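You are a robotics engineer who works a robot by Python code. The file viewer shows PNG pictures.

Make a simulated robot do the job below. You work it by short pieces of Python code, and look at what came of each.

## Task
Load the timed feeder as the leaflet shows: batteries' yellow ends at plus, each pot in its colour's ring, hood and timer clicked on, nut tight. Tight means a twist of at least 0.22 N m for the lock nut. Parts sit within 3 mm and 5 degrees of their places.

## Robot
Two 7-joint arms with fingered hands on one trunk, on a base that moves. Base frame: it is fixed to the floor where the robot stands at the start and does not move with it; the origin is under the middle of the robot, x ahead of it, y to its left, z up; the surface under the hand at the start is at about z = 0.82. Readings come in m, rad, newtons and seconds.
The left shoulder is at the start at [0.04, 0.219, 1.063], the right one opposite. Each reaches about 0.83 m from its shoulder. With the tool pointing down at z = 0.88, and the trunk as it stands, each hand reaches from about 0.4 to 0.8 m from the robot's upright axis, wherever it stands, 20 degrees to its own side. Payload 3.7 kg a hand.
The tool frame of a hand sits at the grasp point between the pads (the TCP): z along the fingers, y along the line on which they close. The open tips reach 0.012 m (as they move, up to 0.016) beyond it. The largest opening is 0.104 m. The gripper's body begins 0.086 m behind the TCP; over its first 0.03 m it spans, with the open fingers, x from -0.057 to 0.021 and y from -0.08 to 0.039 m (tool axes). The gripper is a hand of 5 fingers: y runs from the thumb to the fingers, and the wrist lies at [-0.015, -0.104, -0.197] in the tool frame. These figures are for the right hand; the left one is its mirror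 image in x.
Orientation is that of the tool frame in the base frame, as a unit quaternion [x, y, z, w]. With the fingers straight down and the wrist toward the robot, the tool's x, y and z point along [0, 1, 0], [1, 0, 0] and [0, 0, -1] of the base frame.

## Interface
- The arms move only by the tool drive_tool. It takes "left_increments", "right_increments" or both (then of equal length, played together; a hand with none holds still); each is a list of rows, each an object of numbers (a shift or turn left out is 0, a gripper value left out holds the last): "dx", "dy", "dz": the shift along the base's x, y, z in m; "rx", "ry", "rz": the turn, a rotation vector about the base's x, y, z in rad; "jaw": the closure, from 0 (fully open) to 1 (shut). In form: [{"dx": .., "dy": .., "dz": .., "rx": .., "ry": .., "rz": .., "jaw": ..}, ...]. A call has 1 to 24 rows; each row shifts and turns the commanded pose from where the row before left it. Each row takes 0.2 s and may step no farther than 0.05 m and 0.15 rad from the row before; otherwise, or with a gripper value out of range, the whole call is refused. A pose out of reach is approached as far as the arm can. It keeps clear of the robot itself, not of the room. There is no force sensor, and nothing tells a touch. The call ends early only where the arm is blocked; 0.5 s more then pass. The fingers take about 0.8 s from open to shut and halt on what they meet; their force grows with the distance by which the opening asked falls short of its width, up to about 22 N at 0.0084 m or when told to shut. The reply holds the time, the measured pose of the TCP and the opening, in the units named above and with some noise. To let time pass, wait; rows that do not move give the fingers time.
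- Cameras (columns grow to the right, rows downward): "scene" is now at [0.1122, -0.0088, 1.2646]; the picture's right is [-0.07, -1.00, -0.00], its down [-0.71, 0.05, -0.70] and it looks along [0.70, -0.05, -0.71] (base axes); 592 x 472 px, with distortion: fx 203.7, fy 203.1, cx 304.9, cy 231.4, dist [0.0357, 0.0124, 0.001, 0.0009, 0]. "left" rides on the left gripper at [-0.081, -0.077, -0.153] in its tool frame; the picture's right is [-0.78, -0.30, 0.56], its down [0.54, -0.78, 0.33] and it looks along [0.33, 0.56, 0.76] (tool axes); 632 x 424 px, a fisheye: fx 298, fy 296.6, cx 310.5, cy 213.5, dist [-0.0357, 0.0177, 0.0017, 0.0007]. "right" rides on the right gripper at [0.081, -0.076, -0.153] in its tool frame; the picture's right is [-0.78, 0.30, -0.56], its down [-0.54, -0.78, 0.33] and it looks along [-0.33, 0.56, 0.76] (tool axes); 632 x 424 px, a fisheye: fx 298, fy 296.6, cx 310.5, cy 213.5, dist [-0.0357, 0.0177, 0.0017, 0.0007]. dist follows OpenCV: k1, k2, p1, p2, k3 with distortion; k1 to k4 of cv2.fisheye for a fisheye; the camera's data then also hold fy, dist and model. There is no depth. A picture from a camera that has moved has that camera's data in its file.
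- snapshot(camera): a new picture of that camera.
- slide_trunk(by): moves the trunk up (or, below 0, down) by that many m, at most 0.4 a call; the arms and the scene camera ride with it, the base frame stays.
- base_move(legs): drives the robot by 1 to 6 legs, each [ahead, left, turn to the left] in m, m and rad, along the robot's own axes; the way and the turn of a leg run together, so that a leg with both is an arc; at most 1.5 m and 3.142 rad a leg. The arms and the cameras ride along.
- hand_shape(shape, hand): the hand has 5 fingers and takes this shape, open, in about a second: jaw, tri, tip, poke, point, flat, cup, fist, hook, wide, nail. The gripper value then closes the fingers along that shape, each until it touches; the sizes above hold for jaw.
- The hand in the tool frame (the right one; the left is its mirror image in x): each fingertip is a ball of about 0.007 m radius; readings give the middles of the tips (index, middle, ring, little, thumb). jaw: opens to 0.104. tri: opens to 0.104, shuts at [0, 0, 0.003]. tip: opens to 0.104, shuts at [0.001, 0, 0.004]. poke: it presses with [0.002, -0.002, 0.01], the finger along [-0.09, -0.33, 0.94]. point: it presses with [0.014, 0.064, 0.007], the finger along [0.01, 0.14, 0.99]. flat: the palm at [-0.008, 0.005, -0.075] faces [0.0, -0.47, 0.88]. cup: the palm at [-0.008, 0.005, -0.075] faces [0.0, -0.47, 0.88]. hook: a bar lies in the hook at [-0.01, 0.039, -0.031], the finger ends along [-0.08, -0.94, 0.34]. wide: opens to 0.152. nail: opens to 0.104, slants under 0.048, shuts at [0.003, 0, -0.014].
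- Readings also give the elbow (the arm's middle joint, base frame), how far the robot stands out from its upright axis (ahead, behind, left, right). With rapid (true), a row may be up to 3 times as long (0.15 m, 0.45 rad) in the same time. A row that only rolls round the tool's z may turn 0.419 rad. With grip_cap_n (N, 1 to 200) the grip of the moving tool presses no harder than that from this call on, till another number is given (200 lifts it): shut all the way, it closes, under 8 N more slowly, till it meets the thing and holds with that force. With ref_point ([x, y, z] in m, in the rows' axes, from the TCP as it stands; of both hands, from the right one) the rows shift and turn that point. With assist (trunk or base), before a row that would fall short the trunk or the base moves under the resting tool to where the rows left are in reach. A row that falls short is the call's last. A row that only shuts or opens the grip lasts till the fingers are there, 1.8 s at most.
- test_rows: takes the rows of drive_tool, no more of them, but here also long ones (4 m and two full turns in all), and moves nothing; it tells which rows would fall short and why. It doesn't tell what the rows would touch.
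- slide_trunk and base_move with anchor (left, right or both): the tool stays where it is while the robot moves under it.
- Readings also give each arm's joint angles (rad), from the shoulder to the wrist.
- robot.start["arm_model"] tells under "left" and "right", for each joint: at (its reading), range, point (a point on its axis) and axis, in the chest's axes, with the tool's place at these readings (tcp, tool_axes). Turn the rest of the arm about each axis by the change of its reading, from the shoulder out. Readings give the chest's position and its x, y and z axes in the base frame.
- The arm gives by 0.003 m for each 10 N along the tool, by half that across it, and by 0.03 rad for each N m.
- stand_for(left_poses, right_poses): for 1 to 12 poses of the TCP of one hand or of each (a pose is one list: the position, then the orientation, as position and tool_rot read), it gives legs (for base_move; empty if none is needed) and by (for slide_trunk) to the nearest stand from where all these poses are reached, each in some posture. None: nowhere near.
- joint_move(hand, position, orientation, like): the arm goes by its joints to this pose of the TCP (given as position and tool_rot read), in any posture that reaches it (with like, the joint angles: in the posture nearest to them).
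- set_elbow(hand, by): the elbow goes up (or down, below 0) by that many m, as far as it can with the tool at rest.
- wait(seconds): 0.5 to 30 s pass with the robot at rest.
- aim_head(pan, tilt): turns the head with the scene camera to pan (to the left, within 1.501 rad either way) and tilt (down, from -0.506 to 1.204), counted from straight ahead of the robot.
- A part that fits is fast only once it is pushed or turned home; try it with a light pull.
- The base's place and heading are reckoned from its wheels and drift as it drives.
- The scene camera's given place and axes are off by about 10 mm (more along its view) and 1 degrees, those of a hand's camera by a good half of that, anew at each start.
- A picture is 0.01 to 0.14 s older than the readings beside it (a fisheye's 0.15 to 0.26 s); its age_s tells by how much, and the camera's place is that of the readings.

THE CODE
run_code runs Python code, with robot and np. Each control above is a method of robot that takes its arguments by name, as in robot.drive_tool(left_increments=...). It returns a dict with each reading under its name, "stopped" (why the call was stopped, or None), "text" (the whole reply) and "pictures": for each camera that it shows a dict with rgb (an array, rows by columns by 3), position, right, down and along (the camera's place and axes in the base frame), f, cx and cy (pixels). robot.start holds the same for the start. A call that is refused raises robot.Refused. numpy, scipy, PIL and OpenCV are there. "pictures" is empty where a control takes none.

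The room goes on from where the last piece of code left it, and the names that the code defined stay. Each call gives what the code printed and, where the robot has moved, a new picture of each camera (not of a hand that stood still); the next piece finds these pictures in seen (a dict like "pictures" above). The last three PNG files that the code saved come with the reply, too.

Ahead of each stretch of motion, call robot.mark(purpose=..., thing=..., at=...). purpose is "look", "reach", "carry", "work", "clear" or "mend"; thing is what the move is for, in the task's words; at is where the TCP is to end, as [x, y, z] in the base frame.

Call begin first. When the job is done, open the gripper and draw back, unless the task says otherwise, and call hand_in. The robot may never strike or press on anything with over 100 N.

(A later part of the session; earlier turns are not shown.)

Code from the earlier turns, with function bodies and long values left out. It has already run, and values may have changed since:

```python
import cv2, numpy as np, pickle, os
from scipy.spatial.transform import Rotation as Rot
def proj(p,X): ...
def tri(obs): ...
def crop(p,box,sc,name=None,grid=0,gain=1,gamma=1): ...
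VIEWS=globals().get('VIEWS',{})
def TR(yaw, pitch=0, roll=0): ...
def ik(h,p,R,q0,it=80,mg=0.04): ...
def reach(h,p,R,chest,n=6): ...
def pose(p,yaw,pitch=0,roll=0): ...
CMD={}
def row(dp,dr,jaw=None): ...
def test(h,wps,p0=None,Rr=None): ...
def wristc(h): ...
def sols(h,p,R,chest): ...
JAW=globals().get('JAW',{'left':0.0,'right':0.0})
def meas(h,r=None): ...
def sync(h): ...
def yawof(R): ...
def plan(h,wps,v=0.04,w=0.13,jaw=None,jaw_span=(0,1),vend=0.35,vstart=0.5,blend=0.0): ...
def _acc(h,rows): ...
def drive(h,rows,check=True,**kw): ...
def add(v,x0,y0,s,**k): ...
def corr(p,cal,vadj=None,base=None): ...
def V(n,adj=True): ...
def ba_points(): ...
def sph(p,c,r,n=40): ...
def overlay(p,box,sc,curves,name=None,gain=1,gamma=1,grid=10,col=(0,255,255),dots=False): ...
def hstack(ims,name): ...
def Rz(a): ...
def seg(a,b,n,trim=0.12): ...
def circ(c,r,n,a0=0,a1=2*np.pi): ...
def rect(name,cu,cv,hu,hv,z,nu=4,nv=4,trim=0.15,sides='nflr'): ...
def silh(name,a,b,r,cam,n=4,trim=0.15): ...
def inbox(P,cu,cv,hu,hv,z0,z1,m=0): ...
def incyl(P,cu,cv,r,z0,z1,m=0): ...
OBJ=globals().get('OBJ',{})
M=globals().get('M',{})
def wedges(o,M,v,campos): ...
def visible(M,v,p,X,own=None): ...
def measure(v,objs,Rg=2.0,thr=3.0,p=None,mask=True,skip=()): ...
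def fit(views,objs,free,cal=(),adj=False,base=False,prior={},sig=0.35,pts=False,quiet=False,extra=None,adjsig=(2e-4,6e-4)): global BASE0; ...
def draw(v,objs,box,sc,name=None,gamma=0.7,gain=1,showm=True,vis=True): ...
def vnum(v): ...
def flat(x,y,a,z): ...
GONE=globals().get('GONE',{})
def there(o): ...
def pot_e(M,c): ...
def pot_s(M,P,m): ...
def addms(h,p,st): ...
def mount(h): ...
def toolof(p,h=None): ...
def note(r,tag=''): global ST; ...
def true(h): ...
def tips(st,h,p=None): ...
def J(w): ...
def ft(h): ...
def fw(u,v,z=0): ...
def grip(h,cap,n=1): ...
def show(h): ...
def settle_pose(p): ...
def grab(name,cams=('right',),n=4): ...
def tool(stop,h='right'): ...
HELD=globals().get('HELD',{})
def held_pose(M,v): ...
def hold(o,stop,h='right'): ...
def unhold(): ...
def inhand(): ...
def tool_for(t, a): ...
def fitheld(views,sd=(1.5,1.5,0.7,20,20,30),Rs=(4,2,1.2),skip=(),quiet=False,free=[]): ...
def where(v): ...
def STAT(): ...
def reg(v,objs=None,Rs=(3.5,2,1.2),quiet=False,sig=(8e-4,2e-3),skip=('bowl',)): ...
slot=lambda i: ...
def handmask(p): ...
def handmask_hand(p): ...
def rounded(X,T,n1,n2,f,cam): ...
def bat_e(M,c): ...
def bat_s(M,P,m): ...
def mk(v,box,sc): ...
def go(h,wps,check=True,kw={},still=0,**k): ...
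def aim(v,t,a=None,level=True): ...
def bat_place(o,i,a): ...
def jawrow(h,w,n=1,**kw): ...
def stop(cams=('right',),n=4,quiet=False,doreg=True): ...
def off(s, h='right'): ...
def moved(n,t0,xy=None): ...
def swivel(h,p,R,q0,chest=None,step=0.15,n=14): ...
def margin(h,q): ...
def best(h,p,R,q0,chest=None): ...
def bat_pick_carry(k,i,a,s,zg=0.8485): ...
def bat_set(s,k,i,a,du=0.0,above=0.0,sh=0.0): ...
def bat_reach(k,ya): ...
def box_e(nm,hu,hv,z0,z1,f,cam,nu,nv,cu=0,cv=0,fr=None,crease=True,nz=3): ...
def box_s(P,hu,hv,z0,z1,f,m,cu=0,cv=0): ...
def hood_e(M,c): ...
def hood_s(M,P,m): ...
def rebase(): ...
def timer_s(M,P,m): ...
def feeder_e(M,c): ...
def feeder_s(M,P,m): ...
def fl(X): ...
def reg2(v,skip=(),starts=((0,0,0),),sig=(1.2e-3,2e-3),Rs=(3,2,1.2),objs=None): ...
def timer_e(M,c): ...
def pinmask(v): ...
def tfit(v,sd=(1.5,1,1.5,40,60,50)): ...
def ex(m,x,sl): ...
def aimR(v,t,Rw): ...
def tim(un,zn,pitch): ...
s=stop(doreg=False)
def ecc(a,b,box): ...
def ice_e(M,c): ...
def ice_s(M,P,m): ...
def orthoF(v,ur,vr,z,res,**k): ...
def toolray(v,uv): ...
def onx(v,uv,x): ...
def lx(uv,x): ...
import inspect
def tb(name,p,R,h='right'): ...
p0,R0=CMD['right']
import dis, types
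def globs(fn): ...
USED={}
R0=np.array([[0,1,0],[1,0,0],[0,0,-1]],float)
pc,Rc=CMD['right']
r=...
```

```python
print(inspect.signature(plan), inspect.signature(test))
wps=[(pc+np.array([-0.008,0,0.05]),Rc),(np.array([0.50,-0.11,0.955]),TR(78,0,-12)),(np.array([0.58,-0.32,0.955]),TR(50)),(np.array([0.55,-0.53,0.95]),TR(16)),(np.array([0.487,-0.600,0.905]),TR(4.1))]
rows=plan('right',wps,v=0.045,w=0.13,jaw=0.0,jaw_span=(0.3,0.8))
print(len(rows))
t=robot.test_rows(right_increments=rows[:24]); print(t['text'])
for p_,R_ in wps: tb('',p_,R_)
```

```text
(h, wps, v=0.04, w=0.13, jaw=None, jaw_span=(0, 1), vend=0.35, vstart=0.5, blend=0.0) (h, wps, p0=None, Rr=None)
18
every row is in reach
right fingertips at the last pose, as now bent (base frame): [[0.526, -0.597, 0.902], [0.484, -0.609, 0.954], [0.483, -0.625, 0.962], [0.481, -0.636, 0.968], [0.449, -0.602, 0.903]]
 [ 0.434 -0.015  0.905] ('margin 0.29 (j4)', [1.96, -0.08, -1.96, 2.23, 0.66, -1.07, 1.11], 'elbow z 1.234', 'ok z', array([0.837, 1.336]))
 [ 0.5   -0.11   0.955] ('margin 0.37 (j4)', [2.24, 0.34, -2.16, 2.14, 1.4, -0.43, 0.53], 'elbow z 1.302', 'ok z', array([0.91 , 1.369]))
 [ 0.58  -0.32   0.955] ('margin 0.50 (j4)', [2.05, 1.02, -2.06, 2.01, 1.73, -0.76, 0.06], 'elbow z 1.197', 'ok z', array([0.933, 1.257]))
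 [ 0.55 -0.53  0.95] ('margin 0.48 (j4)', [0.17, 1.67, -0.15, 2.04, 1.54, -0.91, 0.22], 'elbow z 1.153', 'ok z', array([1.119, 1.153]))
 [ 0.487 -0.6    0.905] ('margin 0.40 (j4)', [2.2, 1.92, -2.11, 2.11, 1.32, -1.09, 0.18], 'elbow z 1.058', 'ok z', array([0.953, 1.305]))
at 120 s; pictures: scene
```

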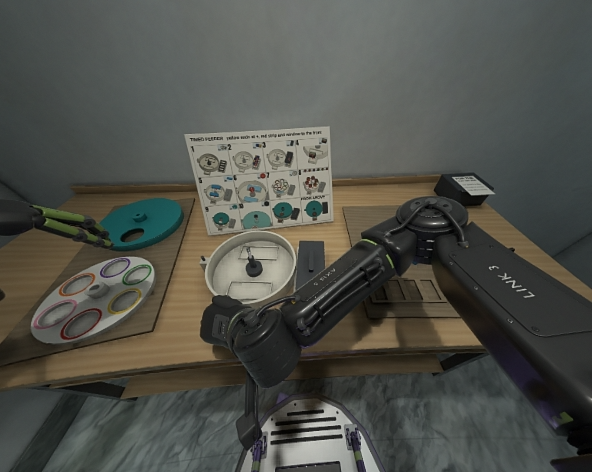

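```python
robot.mark(purpose='reach',thing='ice pack',at=[0.487,-0.600,0.905])
r=drive('right',rows)
print(r['stopped']); show('right')
r=robot.hand_shape(shape='wide',hand='right'); note(r); JAW['right']=0
print(r['right_opening'],np.round(ft('right'),4))
s=stop(cams=('right','scene')); print(s)
```

```text
right t 125.0 pos [ 0.4889 -0.5996  0.9064] yaw 4.3 err mm [1.9 0.4 1.4] rot mrad [ 6. -3.  3.] open 0.0966 q [ 1.46  1.85 -1.55  2.12  1.4  -0.85  0.25]
None
right t 125.0 pos [ 0.4889 -0.5996  0.9064] yaw 4.3 err mm [1.9 0.4 1.4] rot mrad [ 6. -3.  3.] open 0.0966 q [ 1.46  1.85 -1.55  2.12  1.4  -0.85  0.25]
tips [[6.5, 82.3, -12.8], [-10.8, 77.7, -10.2], [-28.1, 79.3, -13.1], [-47.2, 70.1, -29.0], [-1.2, -82.4, -14.7]]
Traceback (most recent call last):
  File "code84", line 5, in <module>
    print(r['right_opening'],np.round(ft('right'),4))
                             ~~~~~~~~^^^^^^^^^^^^^^^
TypeError: unsupported operand type(s) for *: 'NoneType' and 'float'
at 126 s; pictures: scene, right
```

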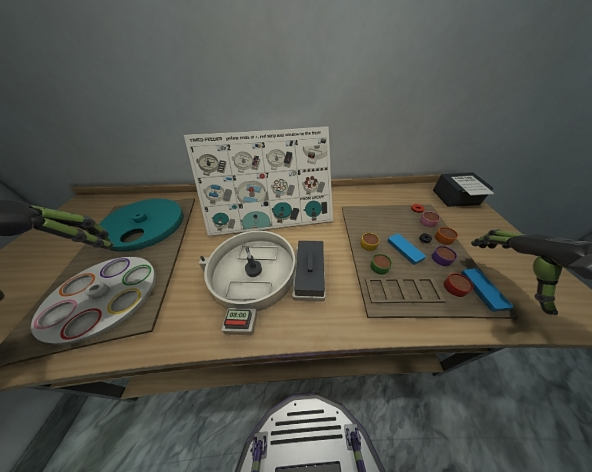

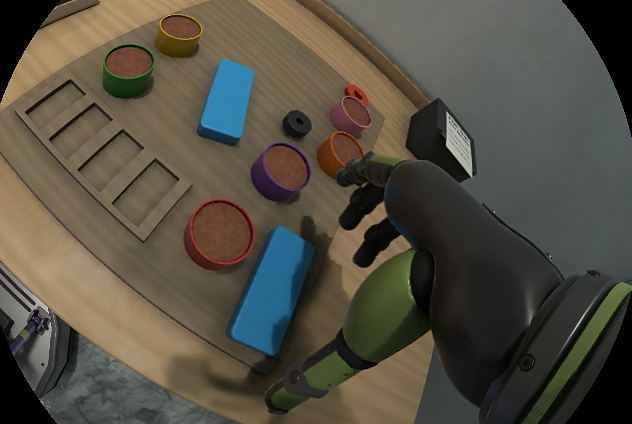

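```python
s=stop(cams=('right','scene')); print(s)
objs=['ice0','ice1','red','pur','grn','yel','ora','pnk','cradle']
v=s+'_right'
measure(v,objs,2.0)
draw(v,objs,(90,0,400,400),3,'/tmp/a.png')
crop(V(s+'_scene'),(180,110,560,350),4,'/tmp/b.png')
```

```text
s47_right 290 med 0.28 px [-0.6 -0.4 -0.5  1.  -0.   4.2]

s47_scene 717 med 0.14 px [-0.9 -0.9 -0.1  0.4 -0.3  1.9]
s47
at 126 s; pictures: a.png, b.png
```

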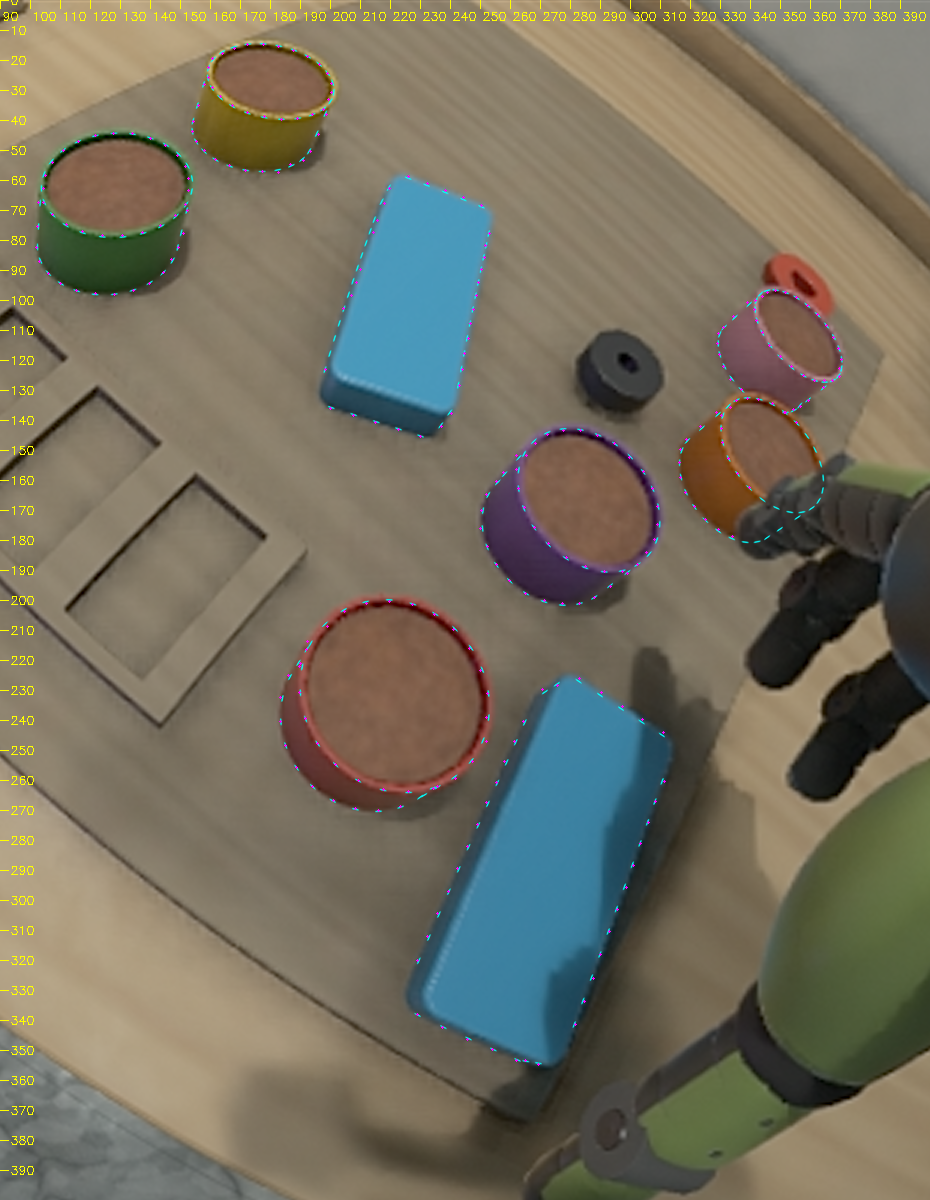

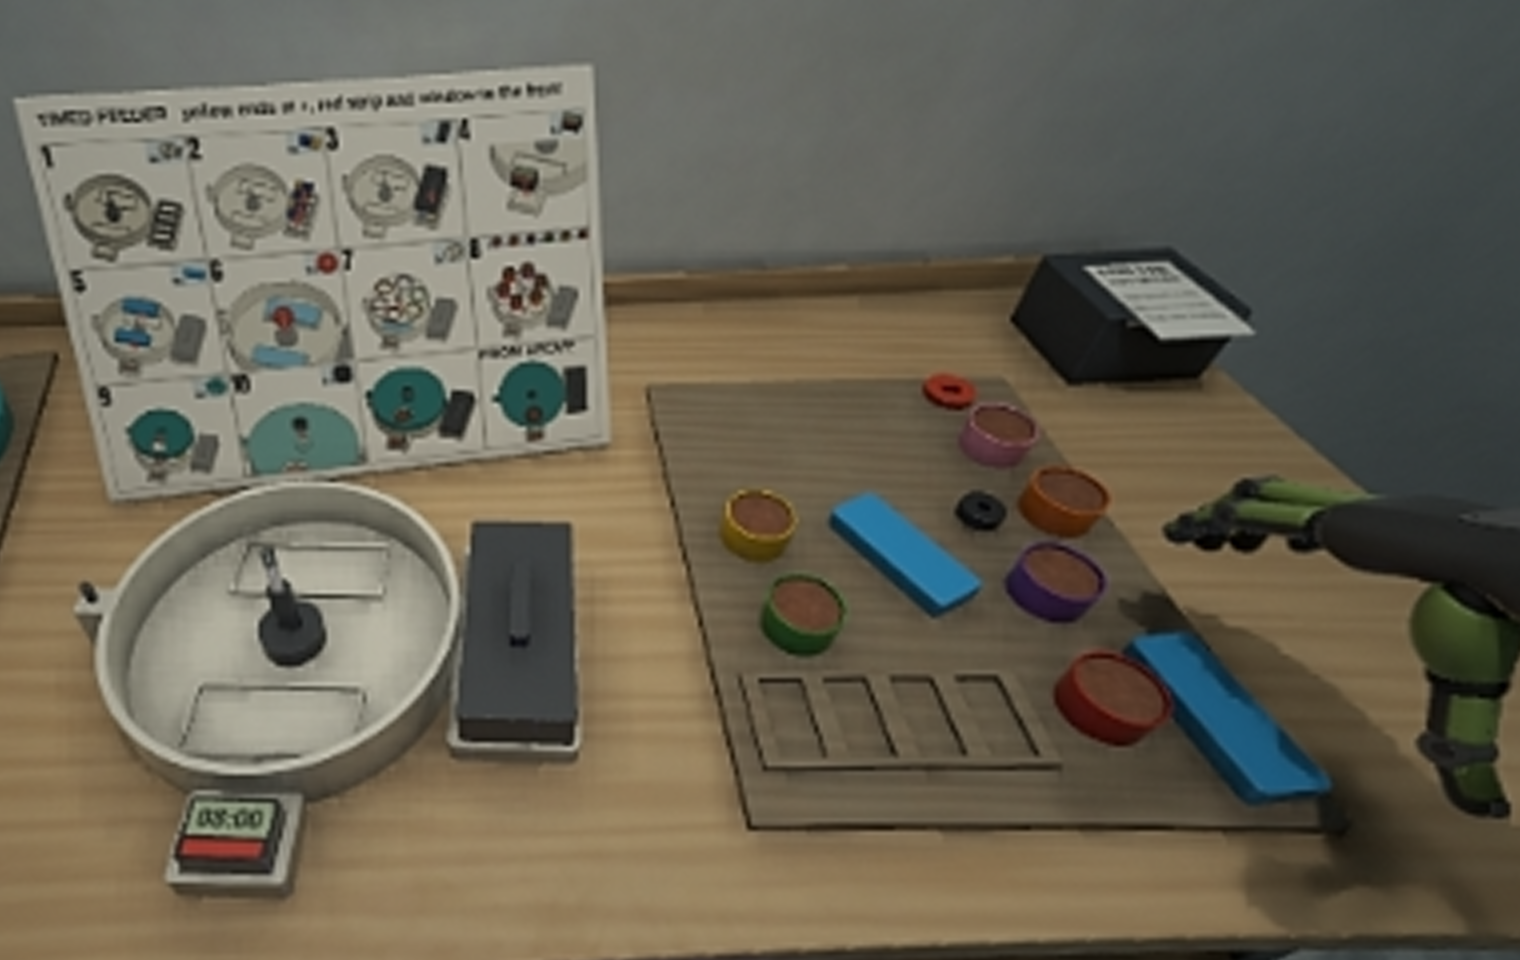

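```python
Xb=np.array([[0.86,-0.75,0.90]])
ims=[]
v=V('s47_right'); sc_=V('s47_scene')
Xn=tri([(v,(459,143)),(sc_,(471,184))]); print(Xn)
Xn=np.array(Xn[0] if isinstance(Xn,tuple) else Xn).reshape(1,3)
for n_ in VIEWS:
    if n_.endswith('left'): continue
    v=V(n_); uv=proj(v,Xn)[0]; d=np.linalg.norm(Xn[0]-v['position'])
    if 0<uv[0]<632 and 0<uv[1]<424 and (Xn[0]-v['position'])@v['along']>0: print(n_,uv.round(0),round(d,2),end='; ')
crop(V('s47_right'),(400,90,490,190),9,'/tmp/a.png')
```

```text
(array([ 0.85459046, -0.774988  ,  0.89099816]), [array([0.3, 0. ]), array([-0.2,  0.1])])
s0_scene [501. 149.] 1.11; s0_right [420. 175.] 0.78; s1_scene [470. 184.] 0.95; s1_right [354. 186.] 0.66; s2_scene [471. 184.] 0.96; s3_scene [471. 184.] 0.96; s7_right [540. 253.] 0.77; s7_scene [471. 185.] 0.96; s8_right [540. 250.] 0.77; s8_scene [471. 185.] 0.96; s9_right [546. 248.] 0.76; s10_scene [471. 185.] 0.96; s12_right [540. 264.] 0.75; s12_scene [471. 184.] 0.96; s13_scene [471. 184.] 0.96; s15_right [539. 268.] 0.75; s16_right [549. 262.] 0.74; s17_scene [471. 184.] 0.96; s19_right [535. 240.] 0.79; s20_right [542. 234.] 0.78; s21_scene [470. 185.] 0.96; s23_right [534. 225.] 0.81; s24_right [541. 225.] 0.8; s25_right [540. 224.] 0.8; s26_right [506. 284.] 0.5; s26_scene [471. 184.] 0.96; s27_right [521. 280.] 0.49; s28_right [501. 285.] 0.5; s29_scene [471. 184.] 0.96; s30_scene [471. 184.] 0.96; s31_scene [470. 185.] 0.96; s34_scene [471. 185.] 0.96; s36_scene [471. 185.] 0.96; s47_right [459. 143.] 0.54; s47_scene [471. 184.] 0.96;
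at 126 s; pictures: a.png
```

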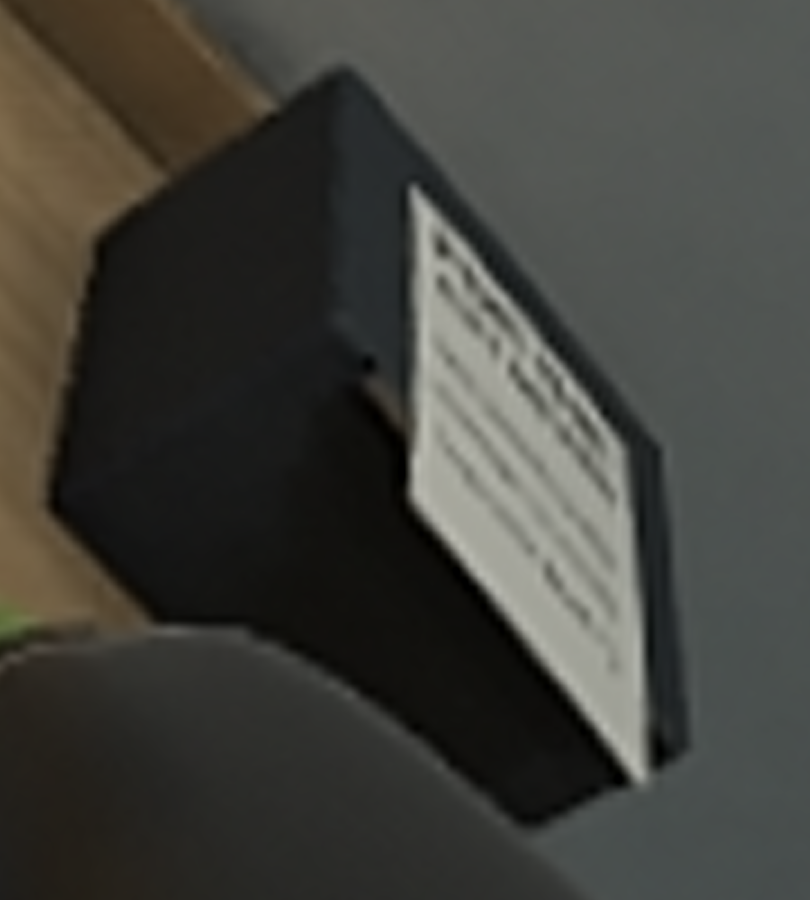

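```python
vs=[n_ for n_ in ['s47_right','s47_scene','s1_right','s3_right','s13_right','s17_right','s26_right','s28_right','s29_right','s21_right','s10_right','s4_right','s14_right'] if n_ in VIEWS]
for Rg in (2,1.2):
    for v in vs: measure(v,STAT(),Rg,skip=('bowl',))
    fit(vs,STAT(),['I0x','I0y','I0a','I1x','I1y','I1a','Iu','Iv','Ih','Ir'],adj=False)
print({k:round(M[k],4) for k in ['I0x','I0y','I0a','I1x','I1y','I1a','Iu','Iv','Ih','Ir','If']})
print(STAT())
draw('s47_right',['ice0','ice1'],(180,200,340,370),6,'/tmp/a.png')
print(off('s47'))
```

```text
I0x 626.2(0.0), I0y -470.6(0.0), I0a 434.4(1.1), I1x 490.7(0.1), I1y -604.8(0.1), I1a 72.8(1.7), Iu 51.6(0.0), Iv 20.8(0.0), Ih 15.4(0.1), Ir 6.9(0.2)
s47_right 290 med 0.21 px 
s47_scene 717 med 0.13 px 
s1_right 976 med 0.23 px 
s3_right 194 med 0.46 px 
s13_right 453 med 0.24 px 
s17_right 416 med 0.20 px 
s26_right 239 med 0.23 px 
s28_right 85 med 0.25 px 
s29_right 271 med 0.13 px 
s21_right 546 med 0.23 px 
s10_right 462 med 0.25 px 
s4_right 103 med 1.49 px 
s14_right 247 med 0.27 px 
I0x 626.2(0.0), I0y -470.6(0.0), I0a 434.5(1.1), I1x 490.7(0.1), I1y -604.8(0.1), I1a 72.7(1.7), Iu 51.6(0.0), Iv 20.8(0.0), Ih 15.4(0.1), Ir 6.9(0.2)
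s47_right 290 med 0.21 px 
s47_scene 717 med 0.13 px 
s1_right 976 med 0.23 px 
s3_right 194 med 0.46 px 
s13_right 453 med 0.24 px 
s17_right 416 med 0.20 px 
s26_right 239 med 0.23 px 
s28_right 85 med 0.25 px 
s29_right 271 med 0.13 px 
s21_right 546 med 0.23 px 
s10_right 462 med 0.25 px 
s4_right 103 med 1.49 px 
s14_right 247 med 0.27 px 
{'I0x': 0.6262, 'I0y': -0.4706, 'I0a': 0.4345, 'I1x': 0.4907, 'I1y': -0.6048, 'I1a': 0.0727, 'Iu': 0.0516, 'Iv': 0.0208, 'Ih': 0.0154, 'Ir': 0.0069, 'If': 0.001}
['feeder', 'bat0', 'bat1', 'bat2', 'bat3', 'cradle', 'yel', 'grn', 'red', 'pur', 'ora', 'pnk', 'inbat0', 'grn_10', 'red_11', 'inbat3', 'red_14', 'inbat2', 'inbat1', 'hood', 'timer', 'inhood', 'ice0', 'ice1']
[0.00100351 0.00011369 0.00055098]
at 126 s; pictures: a.png
```

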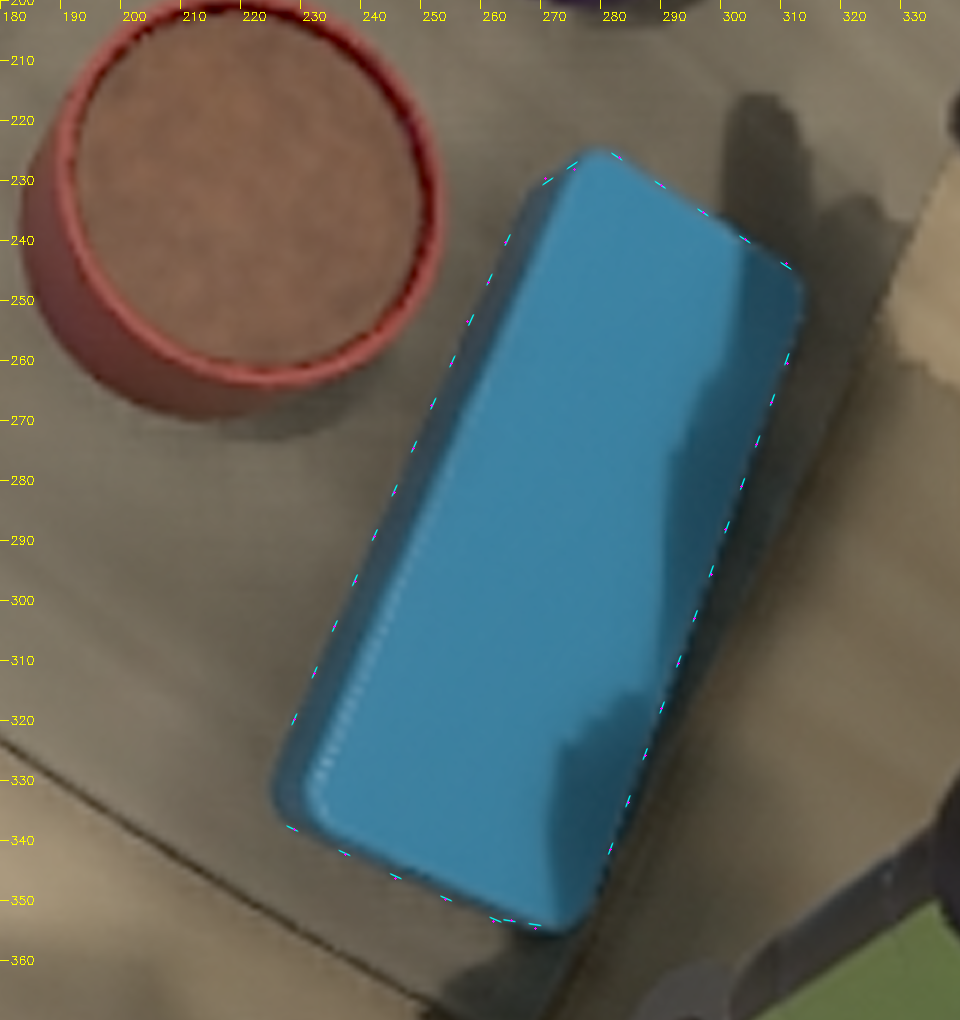

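```python
JW=lambda w: 1-w/0.152
zm=M['z0']+M['zm']
a1=np.degrees(M['I1a']); Rg1=TR(a1,0,-8)
c1=np.array([M['I1x'],M['I1y'],zm+0.0105])
mid=np.array([-0.002,0,0.003])   # between index and middle, tip centre height
pg=c1-Rg1.apply(mid)-off('s47')
print(pg)
robot.mark(purpose='reach',thing='ice pack',at=list(pg))
r=go('right',[(pg+np.array([0,0,0.035]),Rg1),(pg,Rg1)],v=0.02,jaw=JW(0.118),jaw_span=(0,0.4),still=2)
ft('right')
s=stop(); print(s,off(s))
measure(s+'_right',['ice1'],2)
draw(s+'_right',['ice1','red','pur'],(150,100,450,400),3,'/tmp/a.png')
```

```text
[ 0.48951596 -0.60248154  0.84165236]
right t 127.9 pos [ 0.4904 -0.6007  0.8423] yaw 4.2 err mm [0.9 1.8 0.6] rot mrad [2. 1. 1.] open 0.1171 q [ 1.35  1.78 -1.68  2.15  0.98 -0.73  0.52]
tips [[5.7, 64.5, -0.1], [-11.1, 65.2, 0.9], [-27.6, 67.1, -4.3], [-42.3, 62.8, -23.9], [-0.5, -64.6, -0.2]]

s48_right 219 med 0.26 px [-0.1 -0.3  1.   1.3  1.9  2.3]
s48 [0.00111473 0.00148316 0.00135557]
at 128 s; pictures: scene, right, a.png
```

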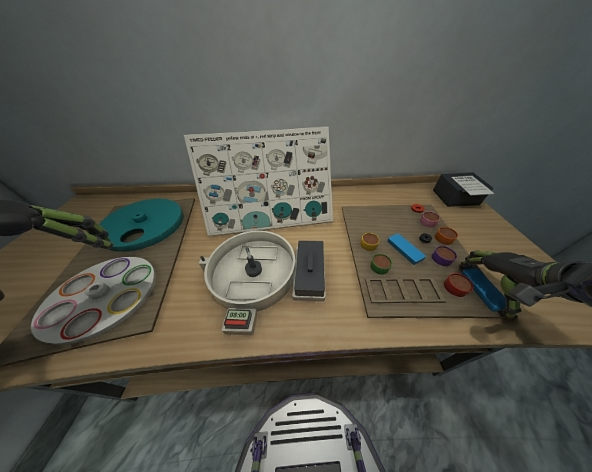

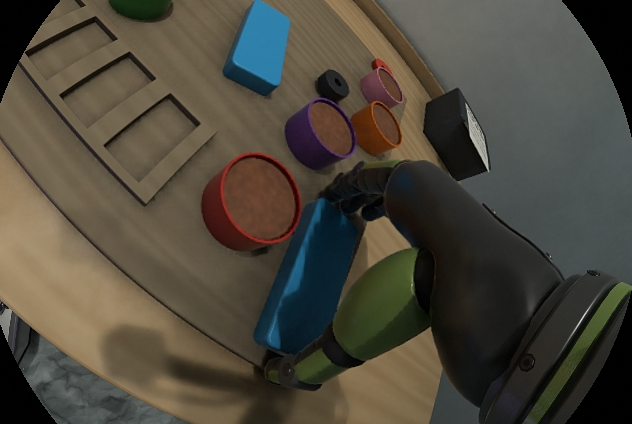

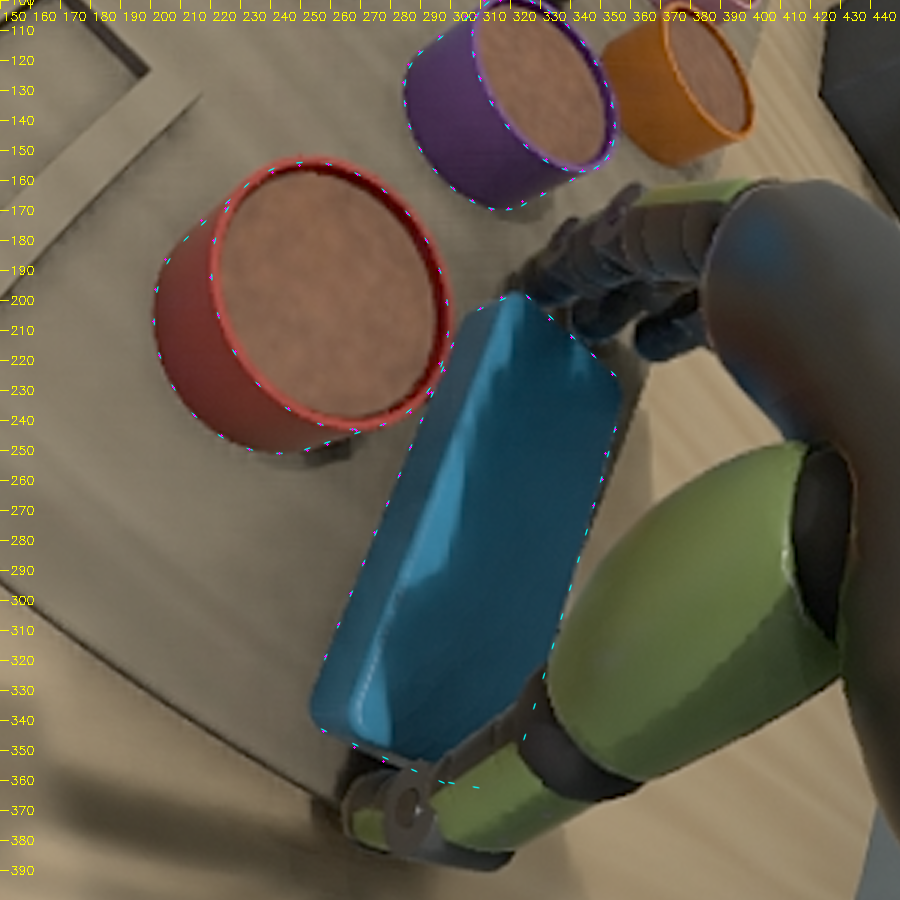

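```python
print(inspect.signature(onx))
v='s48_right'
pv=V(v)
Tp,Tr_=tool('s48')
tips=np.array(ST['right_fingertips'])
a=crop(pv,(300,150,400,240),9,None,gamma=0.55)
b=crop(pv,(245,320,345,410),9,None,gamma=0.55)
cur=[sph(pv,t_,0.007) for t_ in tips]
overlay(pv,(300,150,400,240),9,cur,'/tmp/a.png',gamma=0.55)
overlay(pv,(245,320,345,410),9,cur,'/tmp/b.png',gamma=0.55)
print(onx(v,(283,368),0.008))
```

```text
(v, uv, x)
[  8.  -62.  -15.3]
at 128 s; pictures: a.png, b.png
```

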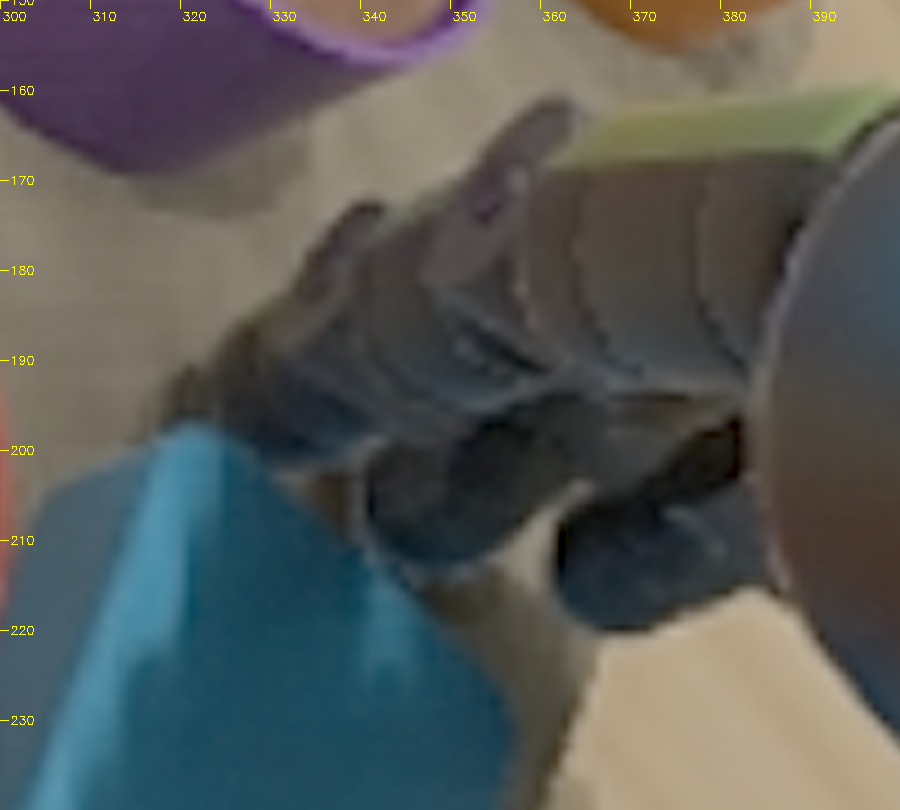

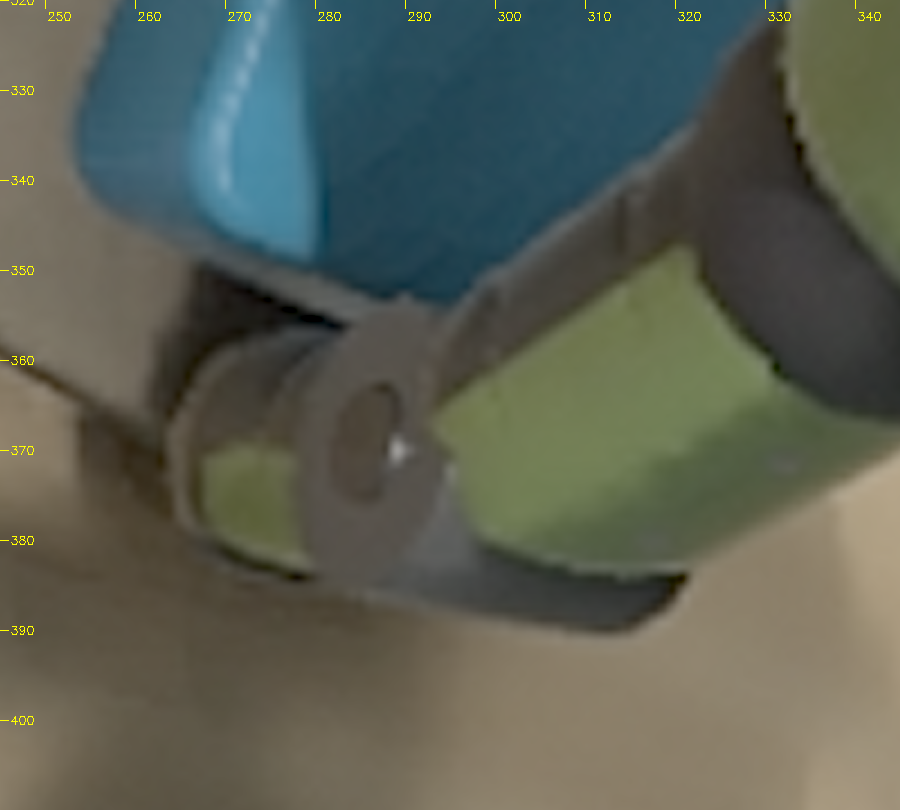

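```python
print(onx(v,(337,179),0.013),onx(v,(354,172),0.014))
r=drive('right',[row([0,0,0],[0,0,0],JW(0.094))],grip_cap_n=10)
ft('right')
sA=stop(); 
robot.mark(purpose='carry',thing='ice pack',at=list(fw(-0.063,0,0.013)))
pc,Rc=CMD['right']
r=go('right',[(pc+np.array([0,0,0.03]),Rc)],v=0.012,still=1)
ft('right')
sB=stop()
a=crop(V(sA+'_right'),(200,150,420,400),3);b=crop(V(sB+'_right'),(200,150,420,400),3)
hstack([a,b],'/tmp/a.png')
```

```text
[ 13.   63.2 -12.4] [ 14.   56.3 -33.1]
right t 129.0 pos [ 0.4906 -0.6005  0.8427] yaw 4.2 err mm [1.1 2.  1. ] rot mrad [2. 1. 1.] open 0.0987 q [ 1.35  1.78 -1.68  2.15  0.98 -0.73  0.52]
tips [[5.4, 59.3, 1.8], [-11.1, 57.7, 3.1], [-26.4, 53.5, 0.3], [-43.1, 50.9, -16.3], [0.3, -58.0, 2.0]]

s49_right 211 med 0.24 px [-0.8 -0.3  0.6  1.3  3.7  1.3]
right t 130.2 pos [ 0.4906 -0.6014  0.873 ] yaw 4.2 err mm [1.1 1.1 1.3] rot mrad [2. 1. 1.] open 0.098 q [ 1.37  1.81 -1.59  2.17  1.09 -0.81  0.44]
tips [[6.3, 58.7, 3.1], [-10.5, 58.1, 4.7], [-27.3, 53.6, -0.2], [-43.9, 51.8, -16.4], [0.3, -58.0, 2.0]]

s50_right 229 med 0.27 px [-0.7 -0.4 -1.6  1.3  1.7  3.2]
at 130 s; pictures: scene, right, a.png
```

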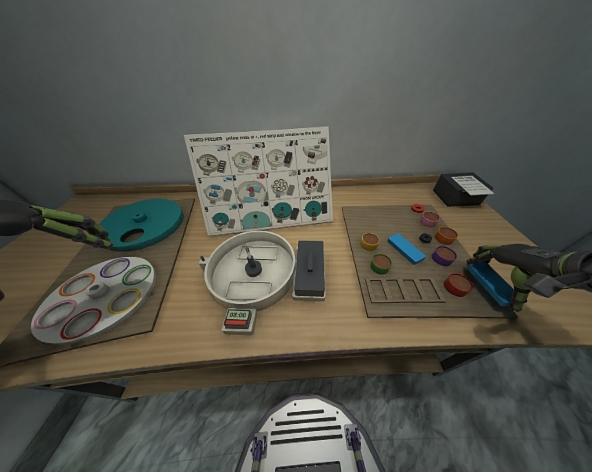

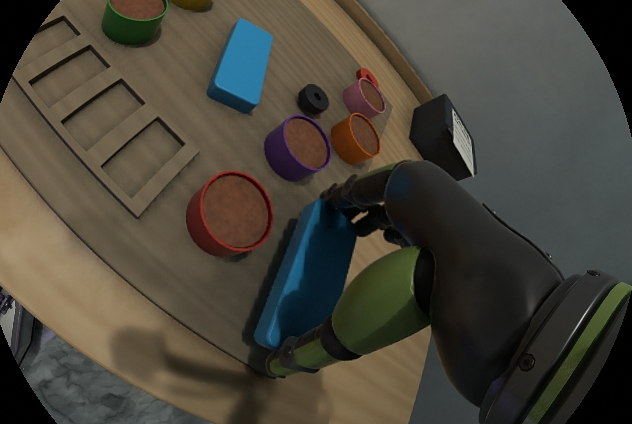

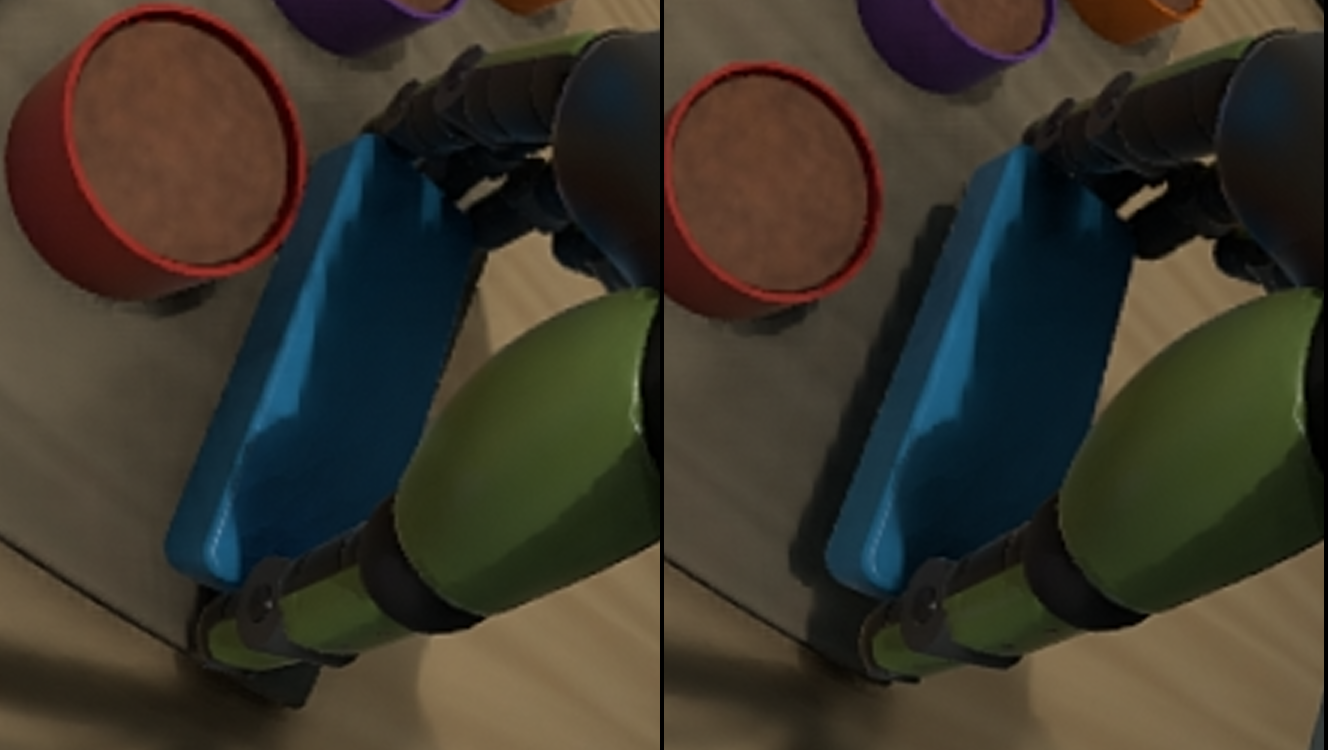

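```python
hold('ice1','s48')
print(GONE, HELD)
fitheld(['s49_right'],sd=(1.5,1.5,1,20,30,30)); print(inhand())
fitheld(['s50_right'],sd=(1.5,1.5,1.5,30,30,30)); print(inhand())
draw('s50_right',['held'],(230,170,390,380),5,'/tmp/a.png')
print(where('s50_right'))
```

```text
in hand [-1.8 -0.2 14.4]
{'bat0': 5, 'bat3': 14, 'bat2': 18, 'bat1': 22, 'hood': 27, 'timer': 35, 'ice1': 48} {'h': 'right', 'o': 'ice1', 't': array([-0.0018306 , -0.00019876,  0.01437627]), 'R': array([[-0.00561026,  0.99082977, -0.13499961],
       [ 0.99998309,  0.00535252, -0.00227213],
       [-0.0015287 , -0.13501007, -0.99084305]]), 'n0': 48}
hx -0.0(0.4), hy 1.7(0.4), hz -0.7(0.8), hrx -4.3(16.4), hry -5.2(21.6), hrz -0.7(7.5)
s49_right 20 med 0.18 px 
(array([-0.00185258,  0.00154865,  0.01371451]), Rotation.from_matrix(array([[-0.00486735,  0.99152683, -0.12981085],
                            [ 0.9999711 ,  0.00406785, -0.00642339],
                            [-0.00584092, -0.12983836, -0.99151797]])))
hx 0.0(0.5), hy -0.3(0.4), hz -0.5(0.9), hrx 9.7(16.9), hry -20.7(21.0), hrz -5.3(6.9)
s50_right 21 med 0.12 px 
(array([-0.00178676, -0.00050879,  0.01390779]), Rotation.from_matrix(array([[-4.10700890e-04,  9.93430329e-01, -1.14437813e-01],
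                            [ 9.99967058e-01,  1.33567712e-03,  8.00622432e-03],
                            [ 8.10647803e-03, -1.14430755e-01, -9.93398151e-01]])))
held in feeder frame mm [ -38.4 -582.1   30.4] yaw,pitch,roll deg [ 9.98  0.56 -1.16]
(array([-0.0384409 , -0.58211489,  0.03044759]), Rotation.from_matrix(array([[ 0.98482918, -0.17341593,  0.00619689],
                            [ 0.17324623,  0.98463999,  0.02167575],
                            [-0.00986062, -0.02027332,  0.99974585]])))
at 130 s; pictures: a.png
```

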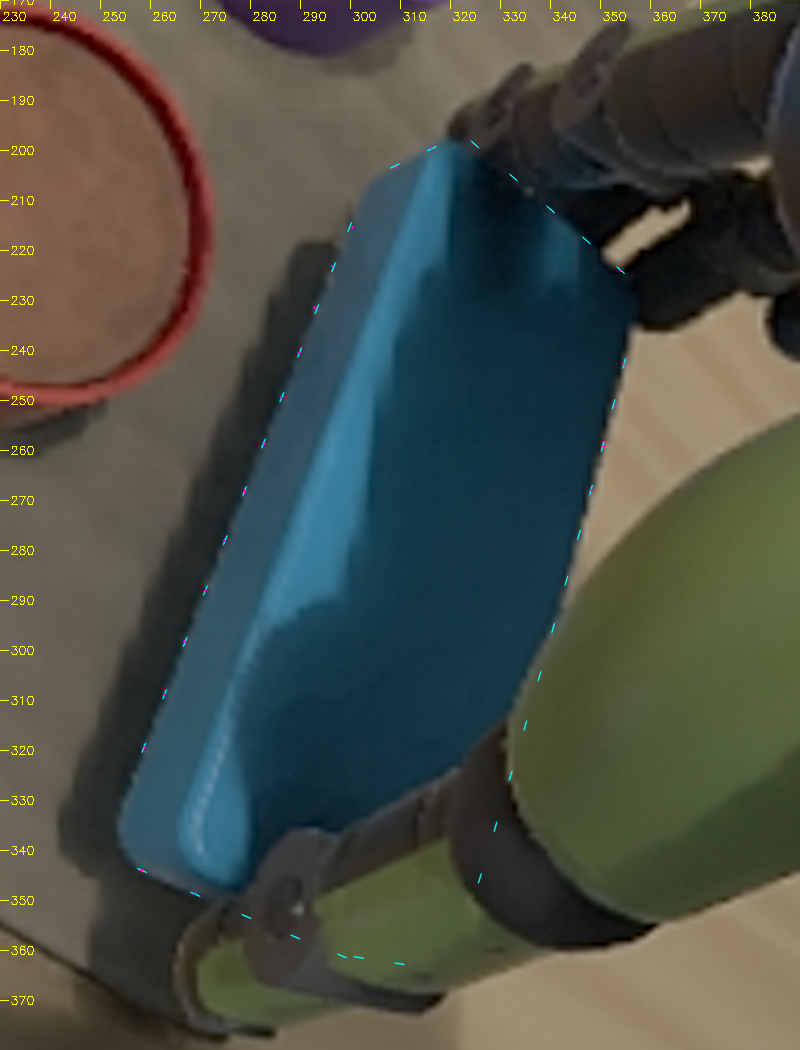

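```python
print(aim('s50_right',np.array([-0.061,0,0.015]),np.pi/2))
print(tool_for(np.array([-0.061,0,0.015]),np.pi/2))
print([ (i.opname,i.argval) for i in dis.get_instructions(aim) if i.opname in('LOAD_GLOBAL','LOAD_CONST')])
print([ (i.opname,i.argval) for i in dis.get_instructions(aimR) if i.opname in('LOAD_GLOBAL','LOAD_CONST')])
print([ (i.opname,i.argval) for i in dis.get_instructions(tool_for) if i.opname in('LOAD_GLOBAL','LOAD_CONST')])
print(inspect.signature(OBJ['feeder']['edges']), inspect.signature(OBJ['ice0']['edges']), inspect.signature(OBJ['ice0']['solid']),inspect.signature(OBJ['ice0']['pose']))
e=OBJ['yel']['edges'](M,np.array([0.1,0.1,0.2]))
print(type(e),len(e)); print([(type(x),[getattr(y,'shape',y) for y in x]) for x in e])
print(OBJ['yel']['pose'](M))
```

```text
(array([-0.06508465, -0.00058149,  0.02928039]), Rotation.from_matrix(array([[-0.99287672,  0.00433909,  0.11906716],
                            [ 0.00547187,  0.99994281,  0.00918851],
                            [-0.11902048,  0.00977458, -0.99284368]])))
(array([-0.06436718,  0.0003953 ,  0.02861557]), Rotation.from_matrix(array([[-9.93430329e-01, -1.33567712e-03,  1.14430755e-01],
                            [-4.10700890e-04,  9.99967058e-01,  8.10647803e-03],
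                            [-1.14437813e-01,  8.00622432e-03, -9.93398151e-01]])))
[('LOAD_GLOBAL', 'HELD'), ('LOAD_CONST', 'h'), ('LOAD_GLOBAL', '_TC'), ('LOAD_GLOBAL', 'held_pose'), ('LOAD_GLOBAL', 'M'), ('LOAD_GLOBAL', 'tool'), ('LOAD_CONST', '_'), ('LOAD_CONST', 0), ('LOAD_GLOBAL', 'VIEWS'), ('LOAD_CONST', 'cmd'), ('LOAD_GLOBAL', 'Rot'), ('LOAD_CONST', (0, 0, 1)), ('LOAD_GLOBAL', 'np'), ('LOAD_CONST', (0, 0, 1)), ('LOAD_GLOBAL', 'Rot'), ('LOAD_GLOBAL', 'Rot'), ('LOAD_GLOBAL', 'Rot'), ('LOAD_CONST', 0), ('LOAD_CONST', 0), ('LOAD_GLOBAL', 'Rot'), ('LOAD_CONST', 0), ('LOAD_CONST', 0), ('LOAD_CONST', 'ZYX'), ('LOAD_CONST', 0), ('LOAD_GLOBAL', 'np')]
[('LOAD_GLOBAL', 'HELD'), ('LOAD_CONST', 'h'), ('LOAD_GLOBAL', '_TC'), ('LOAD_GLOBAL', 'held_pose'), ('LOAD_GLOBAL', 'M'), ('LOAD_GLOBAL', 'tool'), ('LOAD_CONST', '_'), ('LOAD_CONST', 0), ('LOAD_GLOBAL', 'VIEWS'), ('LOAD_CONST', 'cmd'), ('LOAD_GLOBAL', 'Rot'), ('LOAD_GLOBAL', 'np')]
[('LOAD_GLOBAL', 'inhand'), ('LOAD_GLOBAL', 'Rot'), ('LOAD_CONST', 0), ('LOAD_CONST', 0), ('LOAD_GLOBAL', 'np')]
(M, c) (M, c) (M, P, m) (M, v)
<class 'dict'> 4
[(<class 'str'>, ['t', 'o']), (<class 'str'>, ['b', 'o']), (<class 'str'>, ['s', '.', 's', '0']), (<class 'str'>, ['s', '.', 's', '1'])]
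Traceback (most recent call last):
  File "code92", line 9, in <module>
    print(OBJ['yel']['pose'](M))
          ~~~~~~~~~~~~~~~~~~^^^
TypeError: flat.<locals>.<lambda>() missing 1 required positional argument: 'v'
at 130 s; pictures: none, as the robot has not moved
```

```python
print({k:[np.shape(y) for y in x] for k,x in e.items()})
print(OBJ['yel']['pose'](M,'s50_right'))
print(OBJ['feeder']['edges'](M,np.array([-0.1,0.1,0.2])).keys())
pt,Rt=tool_for(fw(-0.061,0,0.014),M['fa']+np.pi/2)
pt=pt-np.array([0.0005,0.0013,0.0013])
print(pt)
pc,Rc=CMD['right']
def mixR(Ra,Rb,f): return Rot.from_rotvec((Rb*Ra.inv()).as_rotvec()*f)*Ra
wps=[(np.array([0.505,-0.59,0.925]),mixR(Rc,Rt,0.05)),(np.array([0.575,-0.42,0.95]),mixR(Rc,Rt,0.4)),(np.array([0.54,-0.16,0.95]),mixR(Rc,Rt,0.9)),(pt+np.array([0,-0.004,0.07]),Rt),(pt,Rt)]
r=go('right',wps,v=0.04,w=0.12,still=2)
ft('right')
s=stop(cams=('right',)); v=s+'_right'
fitheld([v],sd=(1.5,1.5,1.5,30,30,30)); where(v)
draw(v,['held','feeder'],(150,100,450,424),3,'/tmp/a.png')
```

```text
{'to': [(24, 3), (24, 3)], 'bo': [(24, 3), (24, 3)], 's.s0': [(2, 3), (2, 3)], 's.s1': [(2, 3), (2, 3)]}
(array([ 0.65279706, -0.37113395,  0.82901088]), array([[ 1., -0.,  0.],
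       [ 0.,  1.,  0.],
       [ 0.,  0.,  1.]]))
dict_keys(['rimo', 'rimi', 'pt0.n', 'pt0.f', 'pt0.l', 'pt0.r', 'pf0.n', 'pf0.f', 'pf0.l', 'pf0.r', 'pt1.n', 'pt1.f', 'pt1.l', 'pt1.r', 'pf1.n', 'pf1.f', 'pf1.l', 'pf1.r', 'pt2.n', 'pt2.f', 'pt2.l', 'pt2.r', 'pf2.n', 'pf2.f', 'pf2.l', 'pf2.r', 'pt3.n', 'pt3.f', 'pt3.l', 'pt3.r', 'pf3.n', 'pf3.f', 'pf3.l', 'pf3.r', 'fo.n', 'fo.f', 'fo.l', 'fo.r', 'fb.n', 'fb.f', 'fb.l', 'fb.r', 'totn', 'tocn', 'tobn', 'totl', 'tocl', 'tobl', 'totr', 'tocr', 'tobr', 'tov2', 'tov3', 'ti.n', 'ti.f', 'ti.l', 'ti.r', 'tf.n', 'tf.f', 'tf.l', 'tf.r', 'hubt', 'hubb', 'hub.s0', 'hub.s1'])
[ 0.5202409  -0.02420192  0.85331557]
right t 135.3 pos [ 0.5213 -0.0223  0.8544] yaw 84.6 err mm [1.1 1.9 1.1] rot mrad [-1. -3.  2.] open 0.0999 q [ 1.39  0.22 -1.6   1.76  1.21 -0.89  0.09]
tips [[5.7, 57.7, 2.6], [-10.5, 58.1, 4.7], [-27.3, 53.6, -0.2], [-43.9, 51.8, -16.4], [0.3, -58.0, 2.0]]

s51_right 150 med 0.17 px [ 1.7 -0.3 -0.3 -2.2  3.1  6.8]
hx 0.4(0.5), hy -0.1(0.4), hz -0.1(0.9), hrx 5.4(16.9), hry -16.5(20.8), hrz -4.4(7.1)
s51_right 21 med 0.12 px 
held in feeder frame mm [-60.3   0.6  12.3] yaw,pitch,roll deg [ 9.059e+01 -8.000e-02  2.700e-01]
at 135 s; pictures: scene, right, a.png
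```

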